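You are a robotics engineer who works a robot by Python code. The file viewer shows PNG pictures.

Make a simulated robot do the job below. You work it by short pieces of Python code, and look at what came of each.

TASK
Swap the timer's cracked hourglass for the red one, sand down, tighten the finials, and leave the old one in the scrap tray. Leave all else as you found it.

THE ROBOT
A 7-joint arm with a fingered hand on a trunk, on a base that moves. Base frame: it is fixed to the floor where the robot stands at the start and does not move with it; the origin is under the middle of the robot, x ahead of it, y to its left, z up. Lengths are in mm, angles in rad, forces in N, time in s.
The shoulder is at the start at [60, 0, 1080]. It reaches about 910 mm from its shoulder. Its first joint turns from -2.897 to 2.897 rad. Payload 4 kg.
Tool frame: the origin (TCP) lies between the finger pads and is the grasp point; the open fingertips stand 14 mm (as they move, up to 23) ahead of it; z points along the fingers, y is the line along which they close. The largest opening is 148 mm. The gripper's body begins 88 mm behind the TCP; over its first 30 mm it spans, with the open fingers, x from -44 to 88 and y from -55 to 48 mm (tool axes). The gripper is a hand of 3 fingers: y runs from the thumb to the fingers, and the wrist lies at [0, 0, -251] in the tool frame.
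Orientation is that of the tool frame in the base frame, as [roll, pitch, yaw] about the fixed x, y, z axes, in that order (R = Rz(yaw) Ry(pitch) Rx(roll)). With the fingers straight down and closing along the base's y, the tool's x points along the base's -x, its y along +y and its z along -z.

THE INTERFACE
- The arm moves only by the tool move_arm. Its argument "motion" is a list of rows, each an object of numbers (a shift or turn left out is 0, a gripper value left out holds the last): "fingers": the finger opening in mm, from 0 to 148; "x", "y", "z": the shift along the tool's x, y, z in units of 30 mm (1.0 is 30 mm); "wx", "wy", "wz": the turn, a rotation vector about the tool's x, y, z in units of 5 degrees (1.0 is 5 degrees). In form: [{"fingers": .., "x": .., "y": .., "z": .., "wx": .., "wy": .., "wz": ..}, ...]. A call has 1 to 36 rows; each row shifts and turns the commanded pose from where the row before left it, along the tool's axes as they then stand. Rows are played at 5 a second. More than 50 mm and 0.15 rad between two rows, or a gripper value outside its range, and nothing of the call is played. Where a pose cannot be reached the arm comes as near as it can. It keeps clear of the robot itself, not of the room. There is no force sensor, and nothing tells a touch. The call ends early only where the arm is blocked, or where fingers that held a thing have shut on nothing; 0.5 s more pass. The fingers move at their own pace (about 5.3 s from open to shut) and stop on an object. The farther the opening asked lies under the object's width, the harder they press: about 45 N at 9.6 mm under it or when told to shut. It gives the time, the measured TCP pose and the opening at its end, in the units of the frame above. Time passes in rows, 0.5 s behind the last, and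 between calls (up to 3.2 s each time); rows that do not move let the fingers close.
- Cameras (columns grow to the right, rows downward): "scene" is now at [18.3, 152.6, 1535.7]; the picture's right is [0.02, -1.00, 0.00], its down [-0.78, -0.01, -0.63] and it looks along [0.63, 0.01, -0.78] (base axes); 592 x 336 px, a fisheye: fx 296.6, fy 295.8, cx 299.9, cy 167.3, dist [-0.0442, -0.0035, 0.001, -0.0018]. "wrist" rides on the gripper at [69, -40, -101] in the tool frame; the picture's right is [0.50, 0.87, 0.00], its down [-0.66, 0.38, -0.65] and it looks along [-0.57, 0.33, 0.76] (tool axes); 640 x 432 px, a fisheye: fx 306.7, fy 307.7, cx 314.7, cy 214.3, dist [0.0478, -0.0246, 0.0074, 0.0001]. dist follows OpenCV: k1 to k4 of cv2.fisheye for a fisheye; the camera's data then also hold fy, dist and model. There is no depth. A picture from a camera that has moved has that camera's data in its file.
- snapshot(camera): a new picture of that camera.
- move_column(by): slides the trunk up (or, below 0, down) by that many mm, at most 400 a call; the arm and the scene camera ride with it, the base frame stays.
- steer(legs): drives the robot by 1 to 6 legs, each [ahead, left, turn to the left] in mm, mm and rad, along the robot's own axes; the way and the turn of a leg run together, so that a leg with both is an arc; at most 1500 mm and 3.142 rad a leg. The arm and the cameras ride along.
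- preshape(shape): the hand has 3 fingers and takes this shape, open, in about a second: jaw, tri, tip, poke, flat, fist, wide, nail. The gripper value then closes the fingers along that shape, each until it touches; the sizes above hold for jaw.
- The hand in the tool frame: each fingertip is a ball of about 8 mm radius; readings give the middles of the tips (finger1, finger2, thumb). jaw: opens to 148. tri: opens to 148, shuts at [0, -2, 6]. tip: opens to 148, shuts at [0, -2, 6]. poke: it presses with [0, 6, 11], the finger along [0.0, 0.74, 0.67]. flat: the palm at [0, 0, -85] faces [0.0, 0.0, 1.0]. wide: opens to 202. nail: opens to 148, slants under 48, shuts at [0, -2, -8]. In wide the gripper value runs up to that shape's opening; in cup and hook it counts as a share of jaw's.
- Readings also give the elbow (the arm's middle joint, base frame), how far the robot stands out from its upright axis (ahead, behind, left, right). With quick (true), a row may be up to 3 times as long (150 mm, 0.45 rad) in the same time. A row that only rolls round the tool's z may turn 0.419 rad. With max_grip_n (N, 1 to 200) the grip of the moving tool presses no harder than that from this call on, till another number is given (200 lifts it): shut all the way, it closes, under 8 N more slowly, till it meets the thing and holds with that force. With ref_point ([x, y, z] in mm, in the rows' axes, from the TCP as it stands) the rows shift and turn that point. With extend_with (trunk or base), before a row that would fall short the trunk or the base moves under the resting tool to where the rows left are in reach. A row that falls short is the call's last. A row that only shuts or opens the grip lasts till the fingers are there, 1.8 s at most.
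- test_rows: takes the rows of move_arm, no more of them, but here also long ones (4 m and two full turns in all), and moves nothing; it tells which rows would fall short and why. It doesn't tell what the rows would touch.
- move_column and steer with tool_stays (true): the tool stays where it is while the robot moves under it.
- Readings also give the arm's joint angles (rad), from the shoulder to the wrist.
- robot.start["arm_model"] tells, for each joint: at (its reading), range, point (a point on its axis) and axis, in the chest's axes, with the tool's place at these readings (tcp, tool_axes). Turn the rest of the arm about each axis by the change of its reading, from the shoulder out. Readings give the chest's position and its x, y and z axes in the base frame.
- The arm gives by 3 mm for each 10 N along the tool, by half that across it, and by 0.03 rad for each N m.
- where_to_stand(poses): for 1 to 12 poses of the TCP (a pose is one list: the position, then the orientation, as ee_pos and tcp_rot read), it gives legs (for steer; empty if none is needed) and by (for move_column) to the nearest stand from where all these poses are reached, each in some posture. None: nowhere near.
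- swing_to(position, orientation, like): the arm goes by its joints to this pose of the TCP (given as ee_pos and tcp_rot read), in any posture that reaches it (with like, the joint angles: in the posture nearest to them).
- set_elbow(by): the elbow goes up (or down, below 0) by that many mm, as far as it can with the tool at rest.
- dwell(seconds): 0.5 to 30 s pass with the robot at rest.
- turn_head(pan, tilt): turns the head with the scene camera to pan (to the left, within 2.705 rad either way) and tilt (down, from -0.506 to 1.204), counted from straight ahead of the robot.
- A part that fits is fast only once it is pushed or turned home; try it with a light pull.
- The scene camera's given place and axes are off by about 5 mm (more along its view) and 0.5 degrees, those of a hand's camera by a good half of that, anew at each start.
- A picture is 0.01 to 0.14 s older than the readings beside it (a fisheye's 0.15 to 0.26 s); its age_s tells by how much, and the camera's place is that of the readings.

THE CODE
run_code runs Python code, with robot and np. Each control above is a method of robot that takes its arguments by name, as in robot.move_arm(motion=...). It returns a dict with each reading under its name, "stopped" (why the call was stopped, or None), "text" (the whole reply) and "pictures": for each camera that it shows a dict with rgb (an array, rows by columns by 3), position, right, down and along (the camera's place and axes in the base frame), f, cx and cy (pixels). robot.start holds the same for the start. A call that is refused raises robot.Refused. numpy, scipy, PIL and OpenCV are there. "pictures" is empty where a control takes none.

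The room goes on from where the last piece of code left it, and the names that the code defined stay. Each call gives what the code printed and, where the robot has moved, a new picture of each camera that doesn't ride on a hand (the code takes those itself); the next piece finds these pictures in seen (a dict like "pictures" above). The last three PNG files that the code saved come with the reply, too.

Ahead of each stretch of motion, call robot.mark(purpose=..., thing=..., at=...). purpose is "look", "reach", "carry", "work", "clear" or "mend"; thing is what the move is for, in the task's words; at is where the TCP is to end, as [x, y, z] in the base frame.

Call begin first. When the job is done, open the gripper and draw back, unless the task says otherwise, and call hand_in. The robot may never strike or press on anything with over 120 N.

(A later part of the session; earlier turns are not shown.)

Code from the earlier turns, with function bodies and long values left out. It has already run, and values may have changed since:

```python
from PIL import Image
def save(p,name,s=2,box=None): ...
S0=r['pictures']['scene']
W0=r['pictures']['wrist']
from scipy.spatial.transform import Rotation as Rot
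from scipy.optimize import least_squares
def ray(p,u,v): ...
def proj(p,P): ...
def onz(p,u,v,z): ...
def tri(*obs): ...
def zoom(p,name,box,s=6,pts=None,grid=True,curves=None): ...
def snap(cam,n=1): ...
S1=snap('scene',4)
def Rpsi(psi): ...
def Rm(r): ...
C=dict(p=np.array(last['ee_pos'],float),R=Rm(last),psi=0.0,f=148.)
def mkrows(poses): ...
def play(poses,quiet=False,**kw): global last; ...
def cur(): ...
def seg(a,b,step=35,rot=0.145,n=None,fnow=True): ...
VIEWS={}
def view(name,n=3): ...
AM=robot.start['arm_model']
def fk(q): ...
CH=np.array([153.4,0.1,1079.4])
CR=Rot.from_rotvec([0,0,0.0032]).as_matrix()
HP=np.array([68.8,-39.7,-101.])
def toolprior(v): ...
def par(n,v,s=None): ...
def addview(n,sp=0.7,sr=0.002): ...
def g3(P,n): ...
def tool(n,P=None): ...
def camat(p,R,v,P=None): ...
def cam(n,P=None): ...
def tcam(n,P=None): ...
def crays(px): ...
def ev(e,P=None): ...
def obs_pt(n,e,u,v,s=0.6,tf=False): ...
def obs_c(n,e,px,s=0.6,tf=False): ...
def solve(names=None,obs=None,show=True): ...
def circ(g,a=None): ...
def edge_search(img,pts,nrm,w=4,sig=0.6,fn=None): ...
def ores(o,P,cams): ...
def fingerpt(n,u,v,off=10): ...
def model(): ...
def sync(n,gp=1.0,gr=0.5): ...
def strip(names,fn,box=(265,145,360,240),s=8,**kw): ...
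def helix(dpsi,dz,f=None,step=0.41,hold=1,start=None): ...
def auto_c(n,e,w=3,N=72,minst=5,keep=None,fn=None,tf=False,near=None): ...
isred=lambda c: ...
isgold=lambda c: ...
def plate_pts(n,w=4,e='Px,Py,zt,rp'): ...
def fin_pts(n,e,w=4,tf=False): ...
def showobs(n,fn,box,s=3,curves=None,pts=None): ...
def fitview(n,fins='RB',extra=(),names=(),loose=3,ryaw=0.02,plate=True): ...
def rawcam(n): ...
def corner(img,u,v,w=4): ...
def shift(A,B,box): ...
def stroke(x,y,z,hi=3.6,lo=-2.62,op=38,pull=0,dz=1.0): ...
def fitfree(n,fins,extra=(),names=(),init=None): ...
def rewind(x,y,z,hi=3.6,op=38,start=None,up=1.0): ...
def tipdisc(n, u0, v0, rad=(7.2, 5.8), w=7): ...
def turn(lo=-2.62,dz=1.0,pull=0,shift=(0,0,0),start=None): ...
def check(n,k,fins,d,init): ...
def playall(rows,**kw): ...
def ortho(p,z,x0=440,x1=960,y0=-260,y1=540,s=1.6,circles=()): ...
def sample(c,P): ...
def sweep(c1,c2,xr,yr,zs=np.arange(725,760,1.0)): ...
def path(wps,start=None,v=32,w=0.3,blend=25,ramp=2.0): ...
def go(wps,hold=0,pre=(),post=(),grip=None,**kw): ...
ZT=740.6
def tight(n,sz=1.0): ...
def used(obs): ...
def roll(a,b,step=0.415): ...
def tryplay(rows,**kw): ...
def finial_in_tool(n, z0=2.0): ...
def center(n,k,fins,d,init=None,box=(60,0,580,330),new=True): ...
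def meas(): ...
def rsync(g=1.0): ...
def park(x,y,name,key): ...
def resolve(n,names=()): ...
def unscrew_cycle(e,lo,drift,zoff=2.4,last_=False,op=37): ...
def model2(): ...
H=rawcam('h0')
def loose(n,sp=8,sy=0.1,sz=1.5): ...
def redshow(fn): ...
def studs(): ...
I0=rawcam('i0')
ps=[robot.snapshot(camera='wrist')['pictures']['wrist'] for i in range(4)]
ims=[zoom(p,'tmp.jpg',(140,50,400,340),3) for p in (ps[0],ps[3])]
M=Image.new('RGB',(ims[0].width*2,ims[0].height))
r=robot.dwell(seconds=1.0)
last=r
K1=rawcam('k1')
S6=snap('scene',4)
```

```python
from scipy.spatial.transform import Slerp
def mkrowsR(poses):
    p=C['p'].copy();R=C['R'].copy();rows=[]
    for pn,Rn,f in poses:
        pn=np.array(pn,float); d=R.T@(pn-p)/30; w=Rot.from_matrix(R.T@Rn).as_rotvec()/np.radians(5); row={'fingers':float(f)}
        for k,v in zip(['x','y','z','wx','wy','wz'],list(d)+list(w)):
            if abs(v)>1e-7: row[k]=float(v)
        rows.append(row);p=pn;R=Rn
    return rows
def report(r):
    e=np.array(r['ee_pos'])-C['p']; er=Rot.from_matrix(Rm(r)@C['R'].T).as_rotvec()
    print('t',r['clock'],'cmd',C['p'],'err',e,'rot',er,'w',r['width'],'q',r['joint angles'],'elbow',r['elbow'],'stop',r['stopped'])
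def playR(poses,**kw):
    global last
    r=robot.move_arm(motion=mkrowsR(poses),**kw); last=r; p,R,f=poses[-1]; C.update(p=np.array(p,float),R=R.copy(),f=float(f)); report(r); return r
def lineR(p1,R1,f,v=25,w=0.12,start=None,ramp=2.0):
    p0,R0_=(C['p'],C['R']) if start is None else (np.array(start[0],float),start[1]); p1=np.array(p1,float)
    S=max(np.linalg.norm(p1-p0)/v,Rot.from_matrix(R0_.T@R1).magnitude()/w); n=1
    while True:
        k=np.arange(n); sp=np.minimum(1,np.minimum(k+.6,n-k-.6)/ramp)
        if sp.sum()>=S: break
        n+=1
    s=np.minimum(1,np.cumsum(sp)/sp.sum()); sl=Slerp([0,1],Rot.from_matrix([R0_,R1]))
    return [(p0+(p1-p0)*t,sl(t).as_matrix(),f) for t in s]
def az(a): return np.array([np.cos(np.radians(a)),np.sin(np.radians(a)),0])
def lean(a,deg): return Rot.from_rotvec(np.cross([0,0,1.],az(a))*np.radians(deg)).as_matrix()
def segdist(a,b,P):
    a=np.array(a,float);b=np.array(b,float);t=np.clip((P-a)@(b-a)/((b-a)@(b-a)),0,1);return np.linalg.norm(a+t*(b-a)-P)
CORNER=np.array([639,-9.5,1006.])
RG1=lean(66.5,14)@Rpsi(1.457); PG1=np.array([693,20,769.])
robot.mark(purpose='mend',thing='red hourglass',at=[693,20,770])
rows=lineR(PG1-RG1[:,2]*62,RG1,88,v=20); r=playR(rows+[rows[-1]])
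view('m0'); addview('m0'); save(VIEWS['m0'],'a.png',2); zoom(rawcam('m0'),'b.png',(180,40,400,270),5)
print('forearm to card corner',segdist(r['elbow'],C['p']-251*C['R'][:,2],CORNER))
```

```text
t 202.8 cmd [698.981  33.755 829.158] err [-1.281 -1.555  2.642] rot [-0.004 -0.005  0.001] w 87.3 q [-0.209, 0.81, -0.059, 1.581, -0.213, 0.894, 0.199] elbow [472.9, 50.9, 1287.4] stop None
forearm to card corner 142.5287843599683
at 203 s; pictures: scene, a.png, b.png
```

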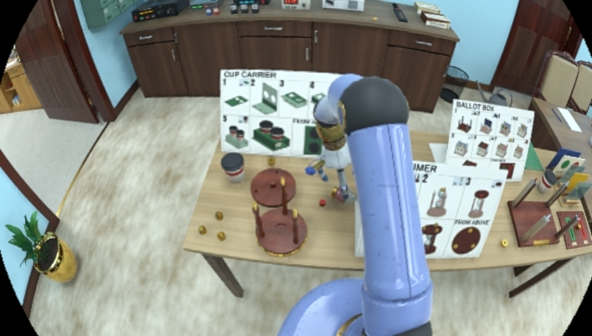

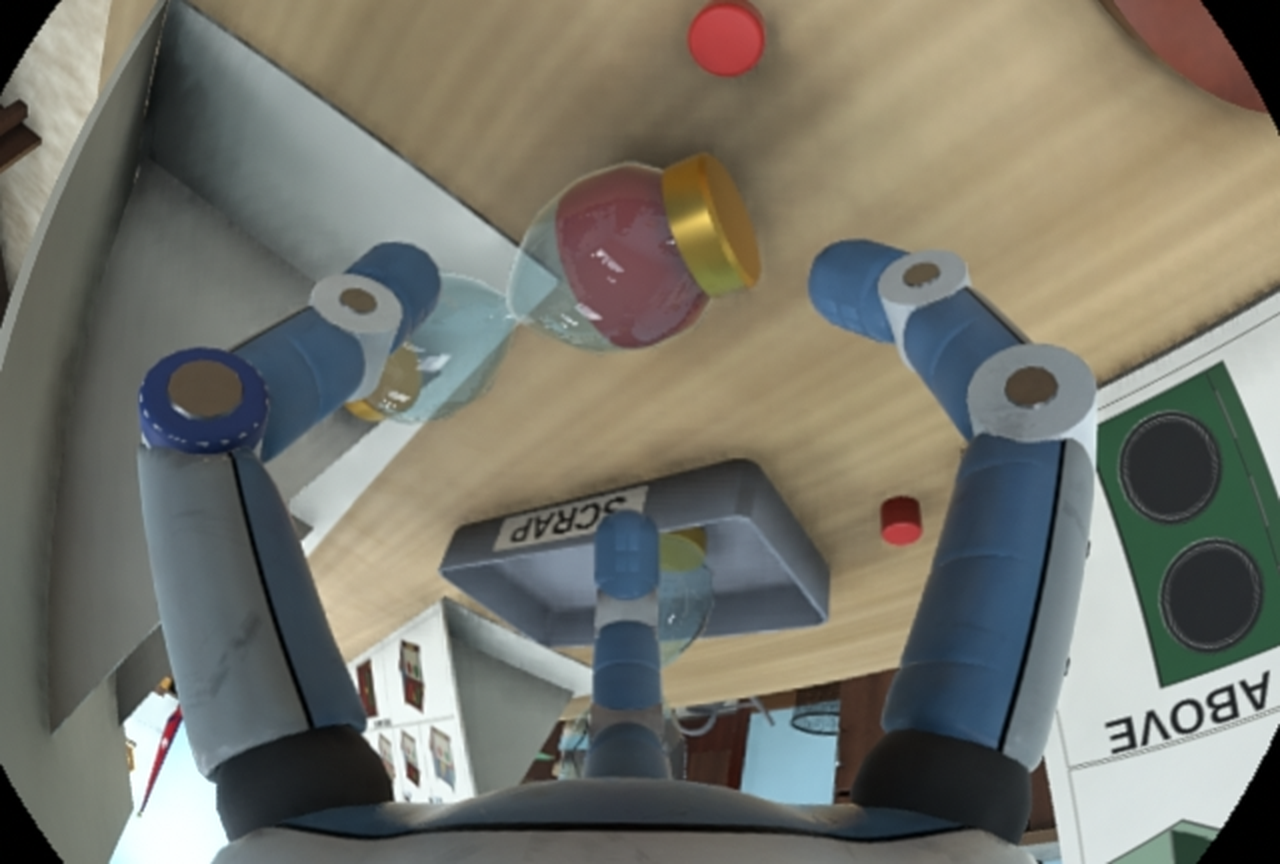

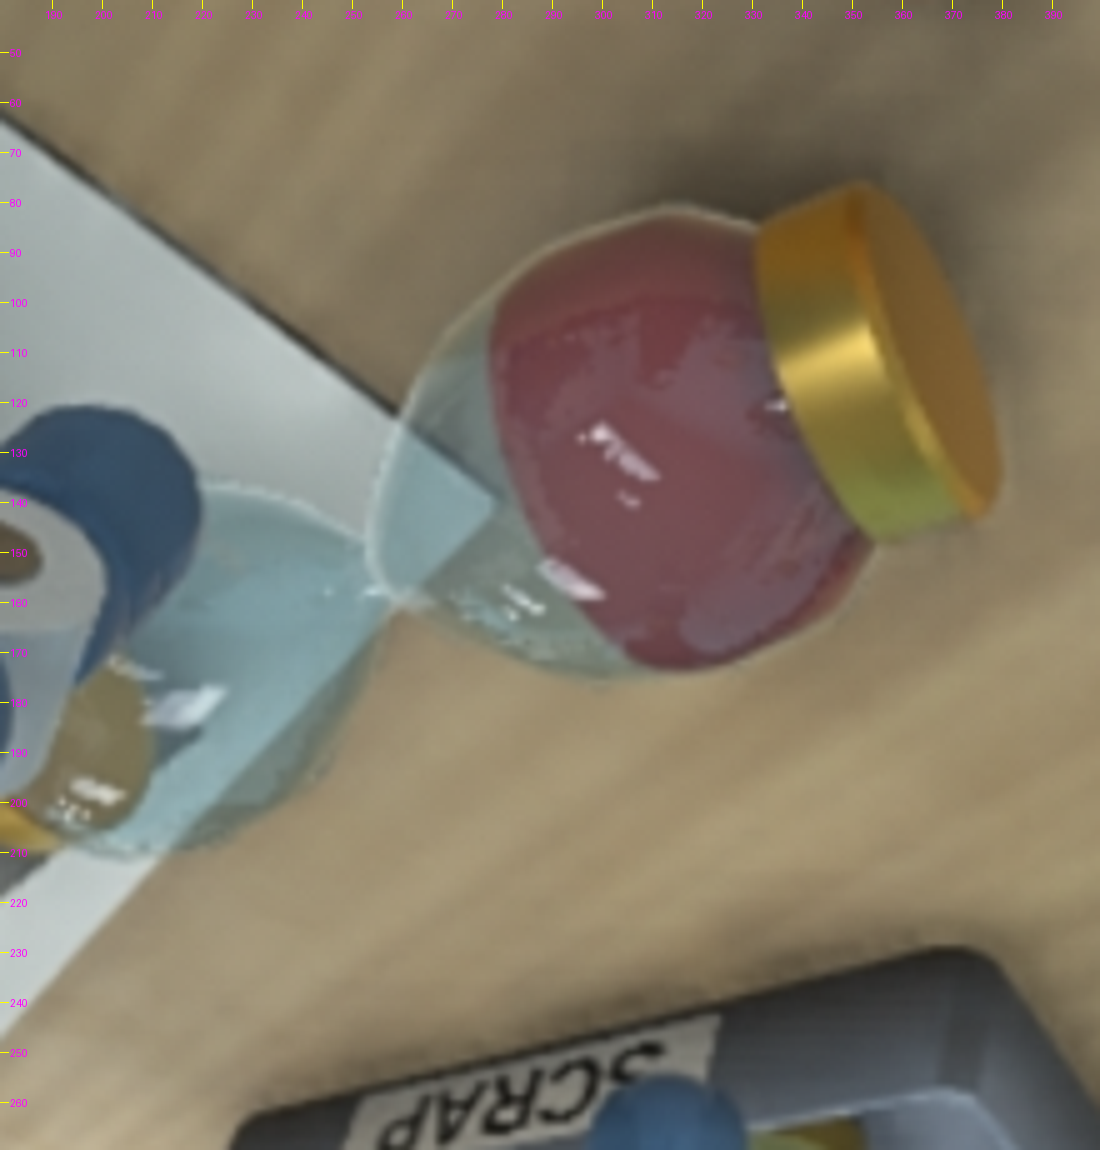

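```python
GL=158.; KS=np.array([12.5,22,32,42,54,66,77]); KR=np.array([18.5,24.5,28,27.5,23,15,4.5])
def axis(a,b): return np.array([np.cos(a)*np.cos(b),np.sin(a)*np.cos(b),np.sin(b)])
def prof(s,kr=None):
    kr=KR if kr is None else kr; s=np.minimum(s,GL-s); return np.where(s<12.5,np.where(s<0,-50,np.minimum(19.4,17.9+s)),np.interp(s,KS,kr))
def silres(c,px,O,u,kr=None):
    out=[]
    for a,b in px:
        o,d=ray(c,a,b); t=(O+u*79-o)@d+np.arange(-100,100,0.25); X=o+t[:,None]*d-O; s=X@u; out.append((np.linalg.norm(X-s[:,None]*u,axis=1)-prof(s,kr)).min())
    return np.array(out)
def ring(O,u,s,r_,n=240):
    e1=np.cross(u,[0.01,0.02,1]) if abs(u[2])<.9 else np.cross(u,[1,0,0]); e1/=np.linalg.norm(e1); e2=np.cross(u,e1); a=np.linspace(0,2*np.pi,n); return O+u*s+r_*(np.cos(a)[:,None]*e1+np.sin(a)[:,None]*e2)
def ringres(c,px,O,u,s,r_):
    P=proj(c,ring(O,u,s,r_)); A=P[:-1];D=P[1:]-A; out=[]
    for q in px:
        t=np.clip(((q-A)*D).sum(1)/(D*D).sum(1),0,1); E=q-A-t[:,None]*D; i=np.argmin((E*E).sum(1)); out.append((D[i,0]*E[i,1]-D[i,1]*E[i,0])/np.linalg.norm(D[i]))
    return np.array(out)
M0=rawcam('m0')
sil0=[(325,82.5),(315,80),(303,82.5),(290,88),(278,97),(267,109.5),(259,124),(254.5,138),(352,151),(346,162),(335,168.5),(320,173.5),(302,175.5),(286,173),(272,167.5),(263,162.5),(224,135.5),(238,139.5),(250,146.5),(252,174),(245,191),(234,202),(218,209),(205,210.5),(341,80),(364,146)]
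sil1=[(230,133.5),(222,137.5),(261.5,165),(257,176),(245,185),(217.5,212),(212,224),(200,234)]
def f(x):
    O=x[:3];u=axis(x[3],x[4]);kr=x[5:12]
    return np.r_[silres(M0,sil0,O,u,kr)/.5,silres(K1,sil1,O+x[12:15],u,kr)/1.0,
      ringres(M0,np.array([(380,134),(375,111),(364,87),(356,78)]),O,u,0,17.9)/1,ringres(M0,np.array([(330.5,92),(335,114),(344,134),(354,146.5)]),O,u,12.5,19.4),
      ringres(M0,np.array([(210.5,188),(203,203.5),(206,176)]),O,u,GL-12.5,19.4),ringres(K1,np.array([(246,123.7),(271,146),(262,131)]),O+x[12:15],u,0,18.2),ringres(K1,np.array([(197.5,226),(192,217)]),O+x[12:15],u,GL-12.5,19.4),
      (kr-KR)/3,x[12:15]/1.2,((O[2]+u[2]*np.arange(0,80.)-prof(np.arange(0,80.),kr)*np.cos(x[4])).min()-ZT)/0.7]
s=least_squares(f,np.r_[705,47,765,np.radians(-113.5),0.05,KR,0,0,0],x_scale=np.r_[1,1,1,.01,.01,np.ones(10)],loss='soft_l1'); x=s.x
GO=x[:3];GU=axis(x[3],x[4]); KR=x[5:12].copy(); print(GO,np.degrees(x[3:5]),KR,x[12:],s.cost,'empty end',GO+GU*GL)
def gcurves(O,u): return [ring(O,u,s_,float(prof(np.array(s_*1.0))),60) for s_ in (0,12.4,32,54,GL-54,GL-32,GL-12.4,GL)]
zoom(M0,'a.png',(160,40,400,270),5,curves=gcurves(GO,GU))
def tipgap(P,O,u):
    X=P-O;s=X@u;rr=np.linalg.norm(X-s*u); ss=np.arange(0,GL+.01,.25); pts=np.r_[np.c_[ss,prof(ss)],np.c_[np.zeros(40),np.linspace(0,17.9,40)],np.c_[np.full(40,GL),np.linspace(0,17.9,40)]]
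    d=np.linalg.norm(pts-[s,rr],axis=1); i=np.argmin(d); inside=0<s<GL and rr<prof(np.array(s)); return (-d[i] if inside else d[i])-8.0,pts[i]
def contacts(p,R,O,u):
    out=[]
    for a in (30,150,270):
        for rho in np.arange(70,8,-.25):
            P=p+R@np.array([rho*np.cos(np.radians(a)),rho*np.sin(np.radians(a)),6]); g,c=tipgap(P,O,u)
            if g<=0: break
        out.append((rho,round(c[0],1),round(c[1],1),round(P[2]-(O+u*((P-O)@u))[2],1)))
    return out
ga=np.degrees(x[3])+180; RG1=lean(ga,14)@Rpsi(np.radians(150-ga))
for s0 in (28,30,32,34):
    p=GO+GU*s0-RG1[:,2]*6; print(s0,p,contacts(p,RG1,GO,GU))
```

```text
[704.945  50.551 766.021] [-114.65     2.794] [17.179 25.005 26.978 26.626 22.821 14.719  4.865] [1.216 0.659 0.084] 10.857838134782273 empty end [639.126 -92.88  773.721]
28 [693.887  26.452 773.207] [(np.float64(36.5), np.float64(0.0), np.float64(6.9), np.float64(-7.1)), (np.float64(38.25), np.float64(44.5), np.float64(25.8), np.float64(3.7)), (np.float64(38.25), np.float64(44.5), np.float64(25.8), np.float64(3.7))]
30 [693.054  24.636 773.305] [(np.float64(38.5), np.float64(0.0), np.float64(7.3), np.float64(-7.5)), (np.float64(37.75), np.float64(46.0), np.float64(25.4), np.float64(3.7)), (np.float64(37.75), np.float64(46.0), np.float64(25.4), np.float64(3.7))]
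32 [692.22   22.821 773.402] [(np.float64(40.75), np.float64(0.0), np.float64(7.8), np.float64(-7.9)), (np.float64(37.0), np.float64(47.8), np.float64(24.8), np.float64(3.6)), (np.float64(37.0), np.float64(47.8), np.float64(24.8), np.float64(3.6))]
34 [691.387  21.005 773.5  ] [(np.float64(42.75), np.float64(0.0), np.float64(8.3), np.float64(-8.3)), (np.float64(36.5), np.float64(49.5), np.float64(24.2), np.float64(3.5)), (np.float64(36.5), np.float64(49.5), np.float64(24.2), np.float64(3.5))]
at 203 s; pictures: a.png
```

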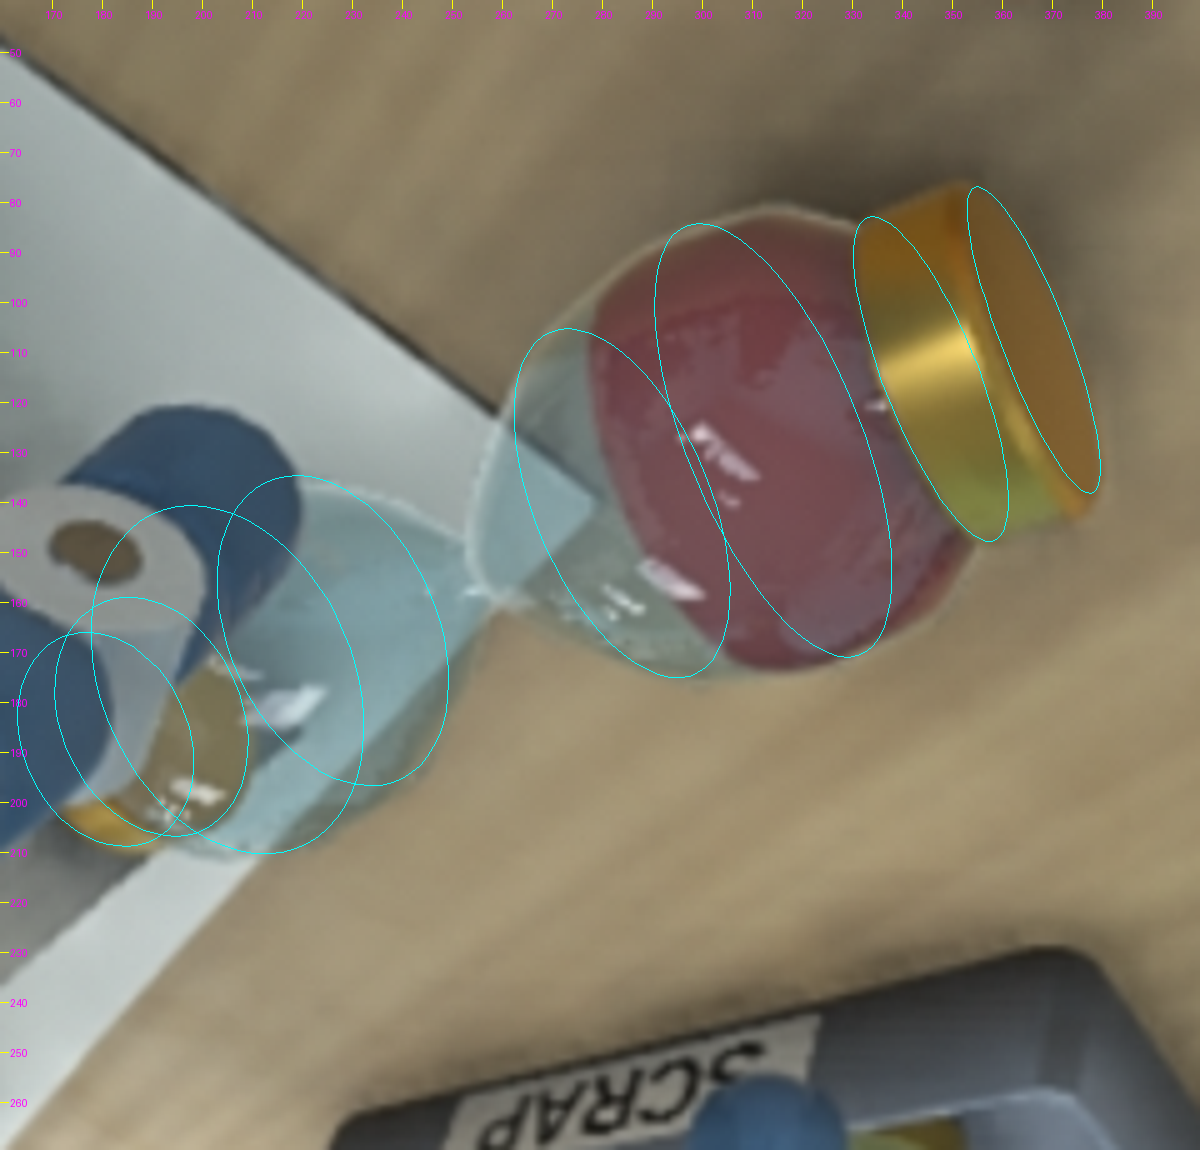

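```python
RG1=lean(ga,11)@Rpsi(np.radians(150-ga)); PG1=GO+GU*30-RG1[:,2]*6+[0,0,-3.7]; print(PG1,contacts(PG1,RG1,GO,GU))
C['p']=VIEWS['m0']['tp'].copy()
rows=lineR(PG1,RG1,82,v=14); r=playR(rows)
view('m1'); addview('m1'); zoom(rawcam('m1'),'a.png',(90,60,480,330),3.6,curves=gcurves(GO,GU)); print(contacts(*tool('m1'),GO,GU))
print('forearm to card corner',segdist(r['elbow'],C['p']-251*C['R'][:,2],CORNER))
```

```text
[692.926  24.358 769.673] [(np.float64(38.0), np.float64(0.0), np.float64(9.2), np.float64(-9.1)), (np.float64(37.75), np.float64(46.2), np.float64(25.3), np.float64(-1.0)), (np.float64(37.75), np.float64(46.2), np.float64(25.3), np.float64(-1.0))]
t 204.6 cmd [692.926  24.358 769.673] err [ 0.674  1.442 -1.073] rot [-0.001  0.001  0.001] w 81.0 q [-0.168, 0.911, -0.045, 1.613, -0.19, 0.731, 0.197] elbow [498.5, 45.1, 1258.8] stop None
[(np.float64(36.5), np.float64(0.0), np.float64(10.1), np.float64(-10.0)), (np.float64(38.25), np.float64(44.8), np.float64(25.8), np.float64(-2.0)), (np.float64(38.25), np.float64(44.8), np.float64(25.8), np.float64(-2.1))]
forearm to card corner 96.79499433833435
at 205 s; pictures: scene, a.png
```

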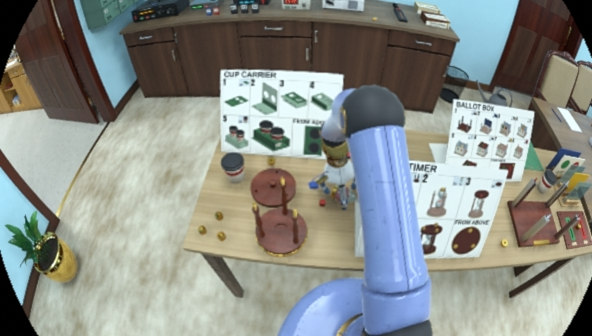

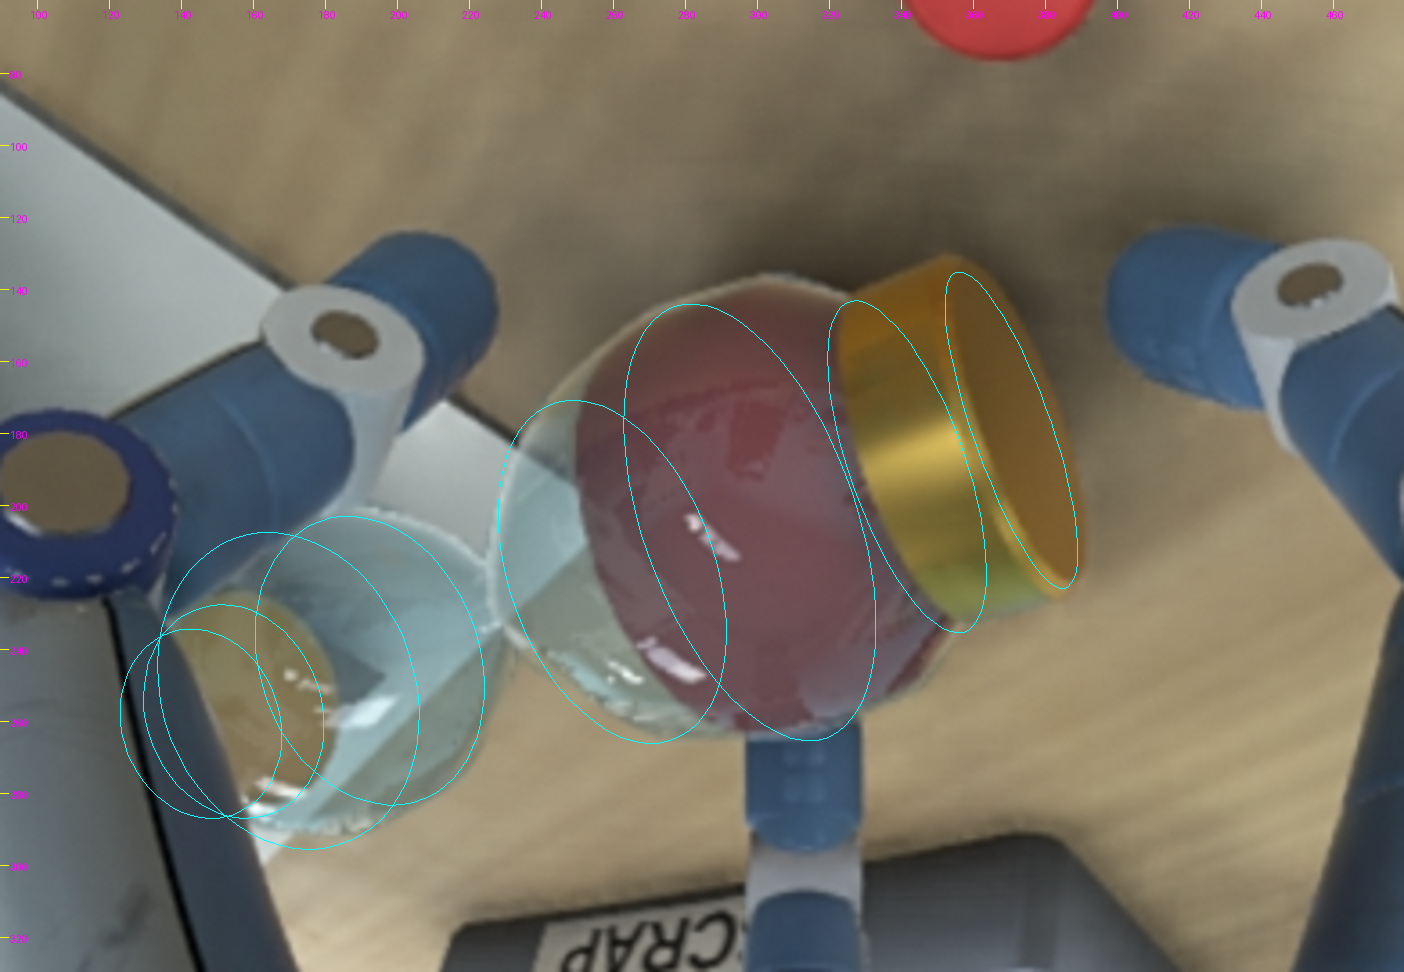

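```python
r=playR([(PG1,RG1,68),(PG1,RG1,0)],max_grip_n=10); print(r['fingertips'])
view('m2'); addview('m2')
h=-GU*[1,1,0]
r=playR([(PG1+h*2+[0,0,3],RG1,0),(PG1+h*9+[0,0,8],RG1,0),(PG1+h*20+[0,0,11],RG1,0),(PG1+h*28+[0,0,12],RG1,0)]); print(r['fingertips'])
view('m3'); addview('m3')
strip(['m2','m3'],'a.png',box=(110,90,450,320),s=2.7)
```

```text
t 206.6 cmd [692.926  24.358 769.673] err [ 0.874  1.542 -1.073] rot [-0.001 -0.001  0.001] w 56.4 q [-0.166, 0.911, -0.045, 1.613, -0.19, 0.731, 0.195] elbow [496.6, 45.6, 1257.3] stop None
[[31.0, 18.6, 4.4], [-30.4, 17.4, 5.8], [-0.2, -36.5, 6.3]]
t 207.9 cmd [704.59   49.776 781.673] err [ 1.01   2.724 -1.273] rot [ 0.    -0.001 -0.001] w 56.5 q [-0.204, 0.92, -0.037, 1.541, -0.178, 0.798, 0.223] elbow [497.0, 58.9, 1257.9] stop None
[[31.0, 18.6, 4.4], [-30.4, 17.4, 5.8], [-0.2, -36.5, 6.3]]
at 208 s; pictures: scene, a.png
```

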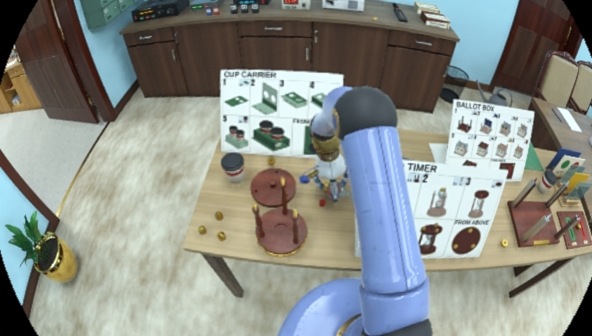

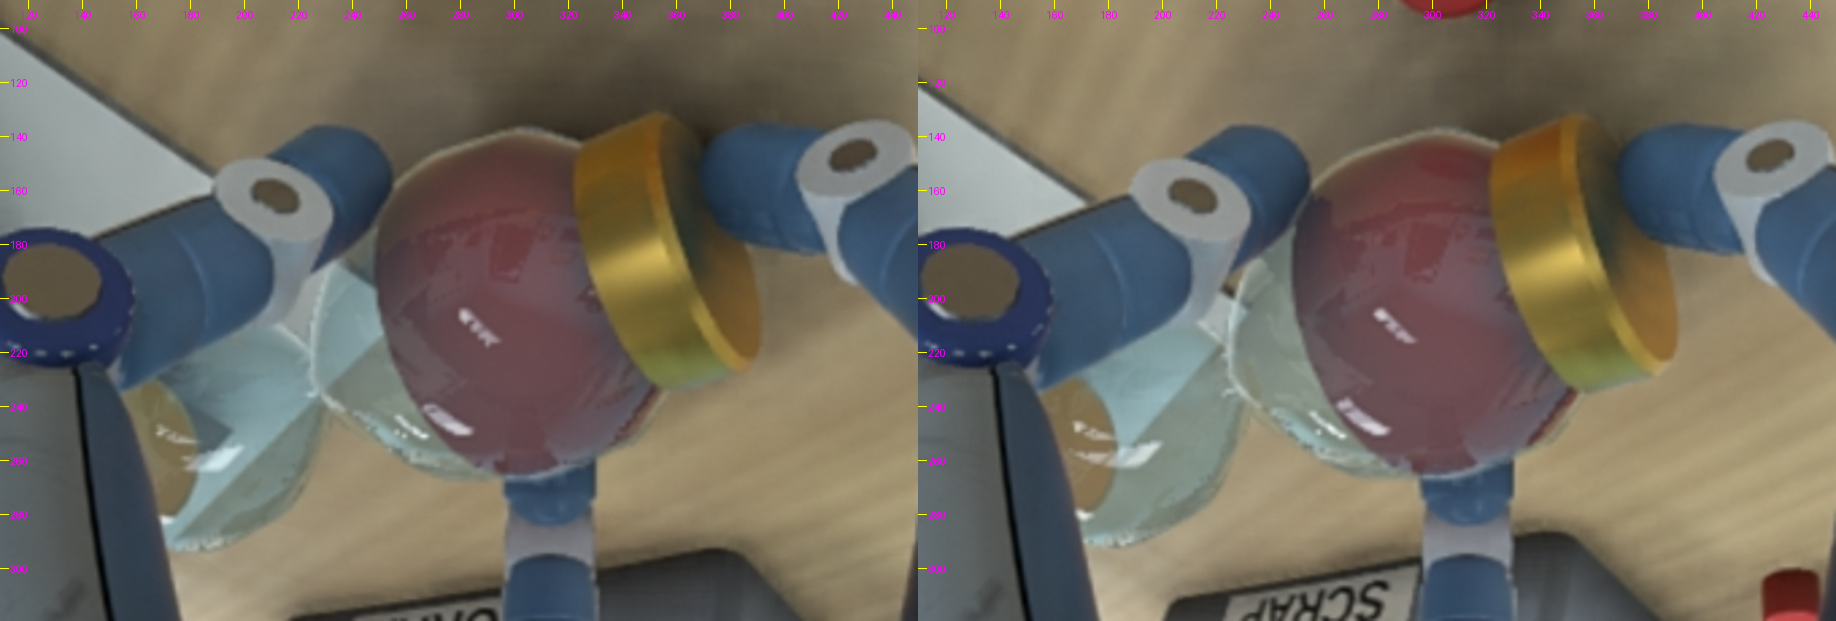

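```python
RP1=lean(ga,8.5)@Rpsi(np.radians(150-ga)); PP1=np.array([790,133,767.5])
rows=lineR(PP1+[0,0,14],RP1,0,v=24)+[(PP1+[0,0,d],RP1,0) for d in (8,3,0.5,0)]
r=playR(rows); view('m4'); addview('m4'); print(tool('m4')[0])
print(shift(VIEWS['m3'],VIEWS['m4'],(315,125,365,235)))
strip(['m3','m4'],'a.png',box=(110,90,450,320),s=2.7)
```

```text
t 210.1 cmd [790.  133.  767.5] err [1.5 2.9 0.9] rot [-0.008 -0.002 -0.004] w 56.5 q [-0.278, 1.211, 0.0, 0.944, -0.136, 1.089, 0.26] elbow [525.1, 88.5, 1164.5] stop None
[791.321 135.462 768.346]
(array([0.14, 0.81]), 0.96)
at 210 s; pictures: scene, a.png
```

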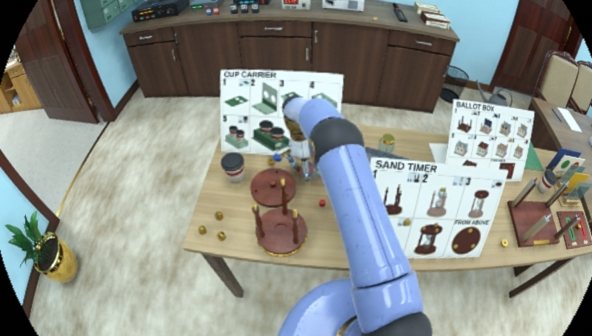

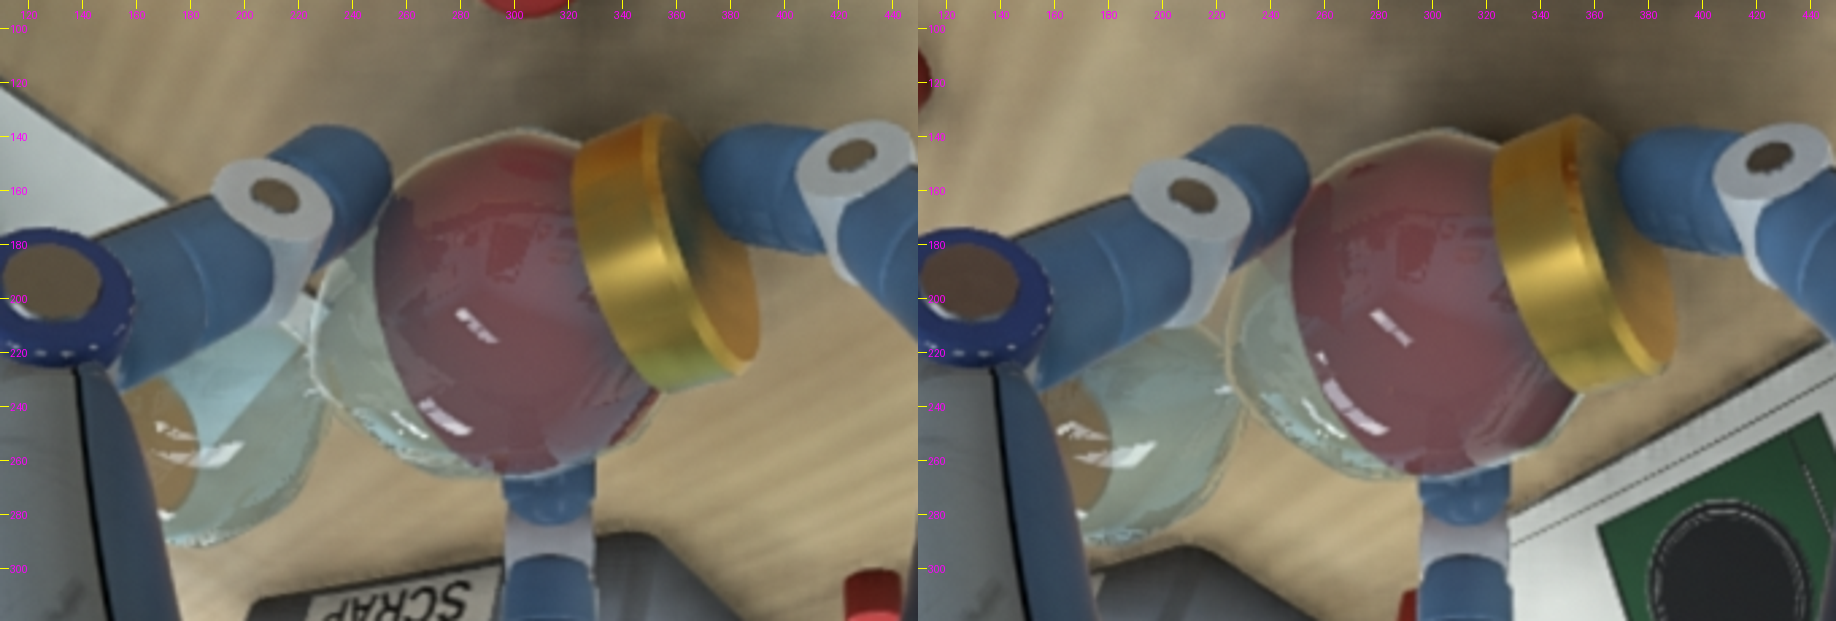

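```python
r=playR([(PP1,RP1,80)]); view('m5'); addview('m5'); print(tool('m5')[0],r['fingertips'])
p2,R2=tool('m2'); p4,R4=tool('m4'); GO2=p4+R4@R2.T@(GO+[0,1,0]-p2); GU2=R4@R2.T@GU; print(GO2,GU2)
zoom(rawcam('m5'),'a.png',(90,60,480,330),3.6,curves=gcurves(GO2,GU2))
def chain(q):
    pts={}
    def tr(P,k):
        P=np.array(P,float)
        for i in range(k-1,-1,-1):
            a=np.array(AM['axis'][i]);a/=np.linalg.norm(a);o=np.array(AM['point'][i]);P=o+Rot.from_rotvec(a*(q[i]-AM['at'][i])).apply(P-o)
        return CH+CR@P
    p,R=fk(q); return tr(AM['point'][3],3),tr(AM['point'][5],5),CH+CR@p,CR@R
RNG=np.array(AM['range'])
def ik(p,R,q0,q3=0):
    def f(q):
        pp,RR=fk(q); return np.r_[CH+CR@pp-p,300*Rot.from_matrix(CR@RR@R.T).as_rotvec(),10*(q[2]-q3)]
    s=least_squares(f,q0,bounds=(RNG[:,0],RNG[:,1])); return s.x,s.cost
RG2=lean(ga+180,10)@Rpsi(np.radians(30-(ga-180)))
def Rstand(utool,azd):
    # tool orientation that makes utool vertical, with the hand pointing along azimuth azd
    z=np.array([0,0,1.]); hh=z-utool*(z@utool); hh/=np.linalg.norm(hh); A=np.c_[hh,np.cross(utool,hh),utool]; B=np.c_[az(azd),np.cross([0,0,1.],az(azd)),[0,0,1.]]; return B@A.T
RS=Rstand(RG2.T@az(ga+180),8)
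qa,c=ik([750,48,773],RG2,[-.2,1,0,1.4,0,.8,1.1]); print(qa,c,chain(qa)[:2],segdist(*chain(qa)[:2],CORNER))
qb,c=ik([770,80,990],RG2,qa); print(qb,c)
qc,c=ik([795,105,1020],RS,[-.2,.5,0,2,0,-.6,-1]); print(qc,c,chain(qc)[:2])
qd,c=ik([795,105,869],RS,qc); print(qd,c,chain(qd)[:2])
ut=RG2.T@az(ga+180)
for t in np.linspace(0,1,7):
    el,wr,p,R=chain(qb+(qc-qb)*t); print(round(t,2),p.round(),'wrist',wr.round(),'end',(p-R@ut*128).round(),'cam',(p+R@HP).round(),round(segdist(wr,p,CORNER)))
```

```text
t 211.5 cmd [790.  133.  767.5] err [ 0.4  2.6 -0.8] rot [ 0.    -0.001 -0.005] w 79.7 q [-0.272, 1.208, 0.005, 0.953, -0.133, 1.08, 0.255] elbow [530.8, 90.6, 1163.6] stop None
[791.191 135.307 766.648] [[41.2, 23.7, 5.6], [-41.6, 24.2, 6.0], [-0.9, -48.2, 6.3]]
[802.643 161.581 766.892] [-0.42  -0.907  0.012]
[-0.013  0.926 -0.     1.554  0.279  0.604  0.744] 2.6909195745204497e-25 (array([ 504.473,    4.835, 1252.718]), array([ 731.843,    8.434, 1019.891])) 78.07581055725505
[-0.072  0.631 -0.     1.343  0.172  1.089  0.955] 1.5764285116105045e-25
[-0.203  0.517 -0.     2.271  0.076 -1.043 -1.074] 1.1665894260025536e-24 (array([ 407.337,   40.714, 1354.267]), array([ 550.511,   70.639, 1063.534]))
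[-0.203  0.986  0.     2.134  0.067 -1.375 -1.049] 3.734026696552285e-26 (array([ 507.937,   61.773, 1235.069]), array([550.511,  70.639, 912.534]))
0.0 [770.  80. 990.] wrist [ 752.   40. 1237.] end [823. 196. 990.] cam [ 795.  135. 1103.] 155
0.17 [803.  84. 962.] wrist [ 731.   50. 1200.] end [818. 211. 961.] cam [ 779.  148. 1070.] 165
0.33 [826.  86. 948.] wrist [ 704.   59. 1165.] end [807. 211. 927.] cam [ 758.  152. 1035.] 156
0.5 [839.  89. 948.] wrist [ 672.   65. 1134.] end [797. 198. 894.] cam [736. 146. 999.] 136
0.67 [838.  94. 961.] wrist [ 635.   69. 1106.] end [793. 172. 871.] cam [716. 132. 971.] 116
0.83 [824.  99. 986.] wrist [ 594.   71. 1082.] end [794. 140. 868.] cam [700. 112. 956.] 103
1.0 [ 795.  105. 1020.] wrist [ 551.   71. 1064.] end [795. 105. 892.] cam [683.  89. 959.] 101
at 212 s; pictures: scene, a.png
```

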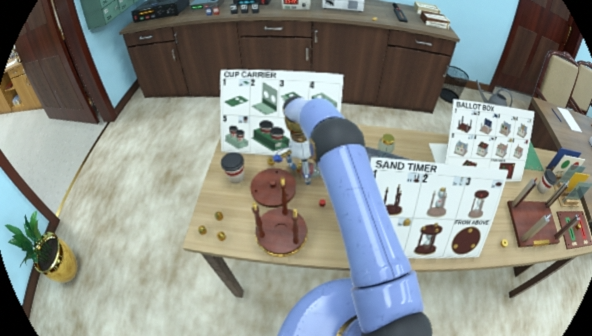

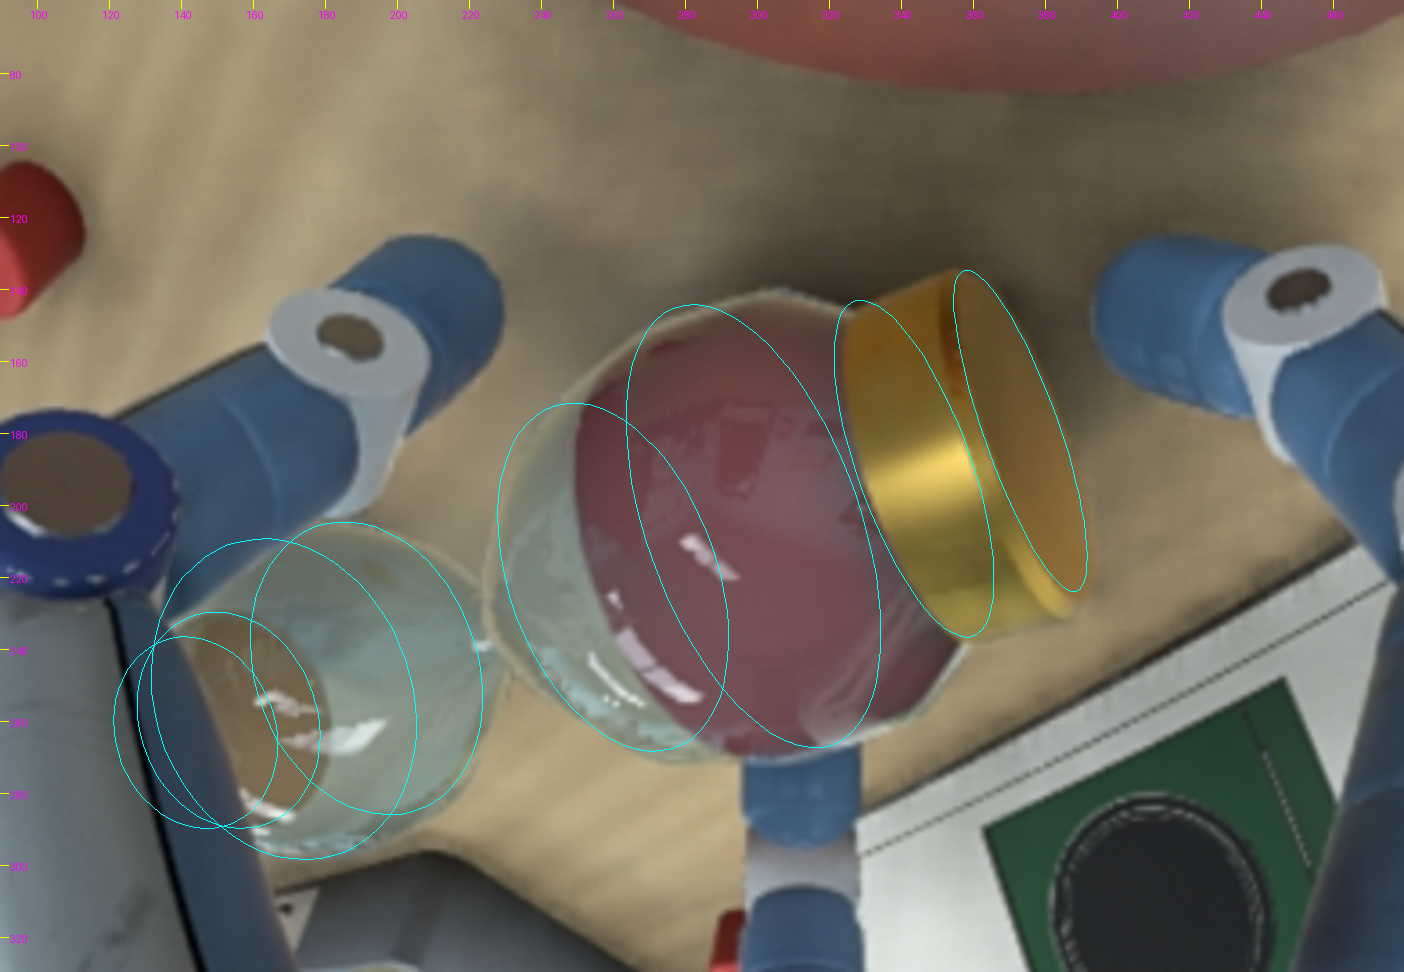

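```python
PG2=GO2+GU2*(GL-30)-RG2[:,2]*6+[0,0,-3]
up=[(PP1-RP1[:,2]*d,RP1,82) for d in (8,24,42)]
rows=up+lineR(PG2-RG2[:,2]*58,RG2,82,v=22,w=0.14,start=up[-1][:2],ramp=1.0)
r=playR(rows+[rows[-1]])
view('n0'); addview('n0'); zoom(rawcam('n0'),'a.png',(190,0,440,260),5,curves=gcurves(GO2,GU2))
print('forearm to card corner',segdist(r['elbow'],C['p']-251*C['R'][:,2],CORNER))
```

```text
t 214.5 cmd [744.253  35.325 828.44 ] err [-1.053  1.175 -1.54 ] rot [-0.005 -0.004 -0.004] w 81.2 q [-0.017, 0.799, -0.033, 1.599, 0.286, 0.684, 0.738] elbow [481.3, 6.2, 1289.6] stop None
forearm to card corner 109.88493786830009
at 215 s; pictures: scene, a.png
```

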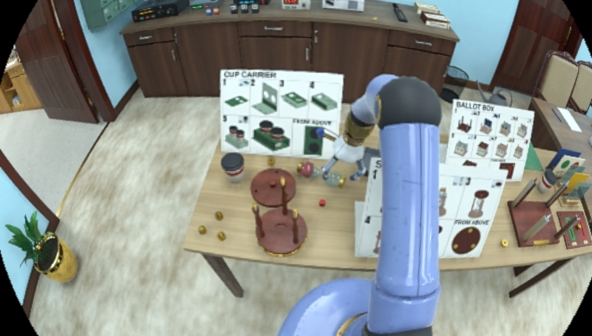

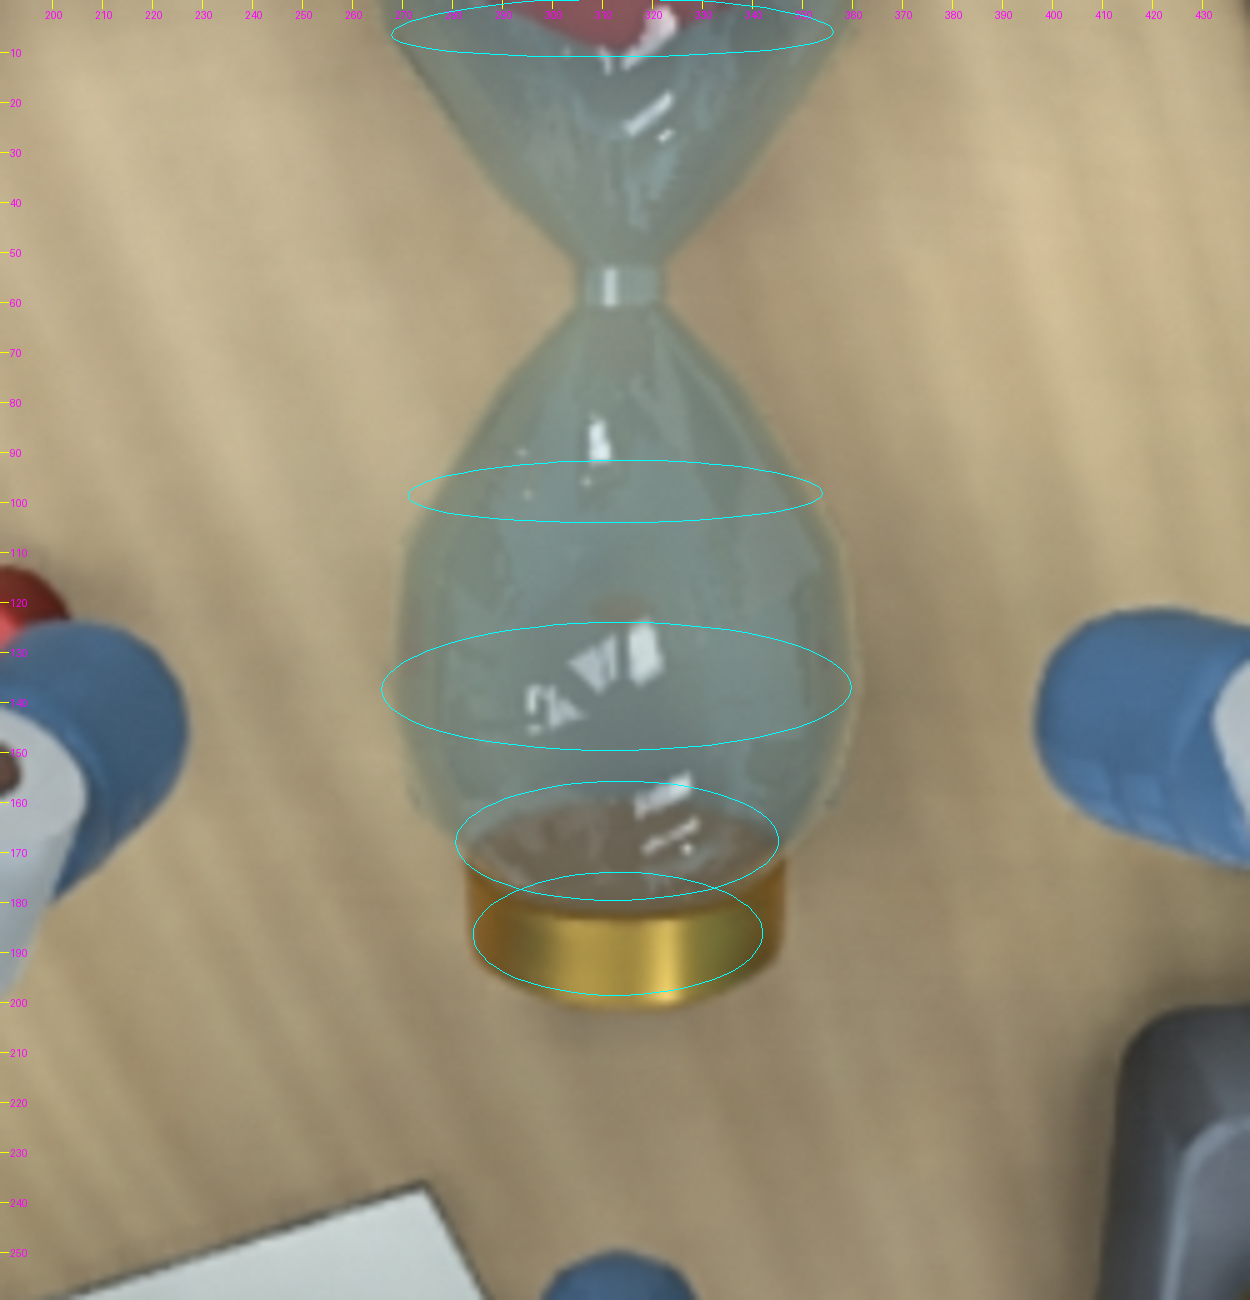

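```python
N0=rawcam('n0')
sil=[(268.3,140),(361.5,138),(270.5,108),(357.5,108),(289,78),(338,77),(304.8,57),(322.3,57),(287,36),(340,34),(268,6),(359,4),(282.5,178),(346.7,178),(273,160),(356.5,160)]
def f(x):
    O=np.r_[x[:2],ZT+27];u=axis(x[2],0)
    return np.r_[silres(N0,sil,O,u)/.7,ringres(N0,np.array([(314,183),(298,181),(331,181)]),O,u,GL-12.5,19.4),ringres(N0,np.array([(314,201.7)]),O,u,GL,17.9)]
s=least_squares(f,np.r_[GO2[:2],np.arctan2(GU2[1],GU2[0])],x_scale=[1,1,.01],loss='soft_l1'); GO2=np.r_[s.x[:2],ZT+27];GU2=axis(s.x[2],0); gb=np.degrees(s.x[2]); print(GO2,gb,s.cost)
RG2=lean(gb,10)@Rpsi(np.radians(30-gb)); PG2=GO2+GU2*(GL-30.5)-RG2[:,2]*6+[0,0,-2.8]; print(PG2,contacts(PG2,RG2,GO2,GU2))
C['p']=C['p']+0.6*(VIEWS['n0']['tp']-C['p'])
r=playR(lineR(PG2,RG2,80,v=14)); view('n1'); addview('n1'); cs=contacts(*tool('n1'),GO2,GU2); print(cs)
print('forearm to card corner',segdist(r['elbow'],C['p']-251*C['R'][:,2],CORNER))
zoom(rawcam('n1'),'b.png',(150,0,480,330),3,curves=gcurves(GO2,GU2))
if not r['stopped'] and np.ptp([c[0] for c in cs])<6 and abs(cs[0][3])<4:
    r=playR([(PG2,RG2,68),(PG2,RG2,0)],max_grip_n=14); print(r['fingertips']); view('n2'); addview('n2')
    r=playR([(PG2+[0,0,d],RG2,0) for d in (2,6,11,14)]); view('n3'); addview('n3')
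    strip(['n2','n3'],'a.png',box=(170,0,450,320),s=3)
```

```text
[801.707 159.295 767.6  ] -114.43069250695793 1.8925422338668823
[748.543  42.262 770.709] [(np.float64(37.75), np.float64(111.2), np.float64(25.1), np.float64(0.5)), (np.float64(39.0), np.float64(158.0), np.float64(9.6), np.float64(-9.6)), (np.float64(37.75), np.float64(111.2), np.float64(25.1), np.float64(0.5))]
t 216.3 cmd [748.543  42.262 770.709] err [-0.543  0.338 -1.309] rot [-0.005 -0.004 -0.006] w 80.3 q [-0.016, 0.929, -0.016, 1.56, 0.302, 0.593, 0.719] elbow [501.9, 4.6, 1249.6] stop None
[(np.float64(37.5), np.float64(111.2), np.float64(25.1), np.float64(-0.3)), (np.float64(39.5), np.float64(158.0), np.float64(10.6), np.float64(-10.6)), (np.float64(37.75), np.float64(110.8), np.float64(25.0), np.float64(-0.7))]
forearm to card corner 74.54233867887206
t 217.9 cmd [748.543  42.262 770.709] err [-0.643  0.138 -1.409] rot [-0.005 -0.004 -0.007] w 57.6 q [-0.016, 0.929, -0.017, 1.56, 0.3, 0.593, 0.721] elbow [505.3, 5.1, 1251.8] stop None
[[30.5, 18.1, 4.3], [-30.9, 18.0, 5.6], [0.4, -37.1, 5.8]]
t 219.2 cmd [748.543  42.262 784.709] err [-0.743 -0.162  1.091] rot [-0.007 -0.006 -0.007] w 57.6 q [-0.021, 0.897, -0.023, 1.571, 0.297, 0.616, 0.728] elbow [499.5, 2.6, 1258.9] stop None
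at 219 s; pictures: scene, b.png, a.png
```

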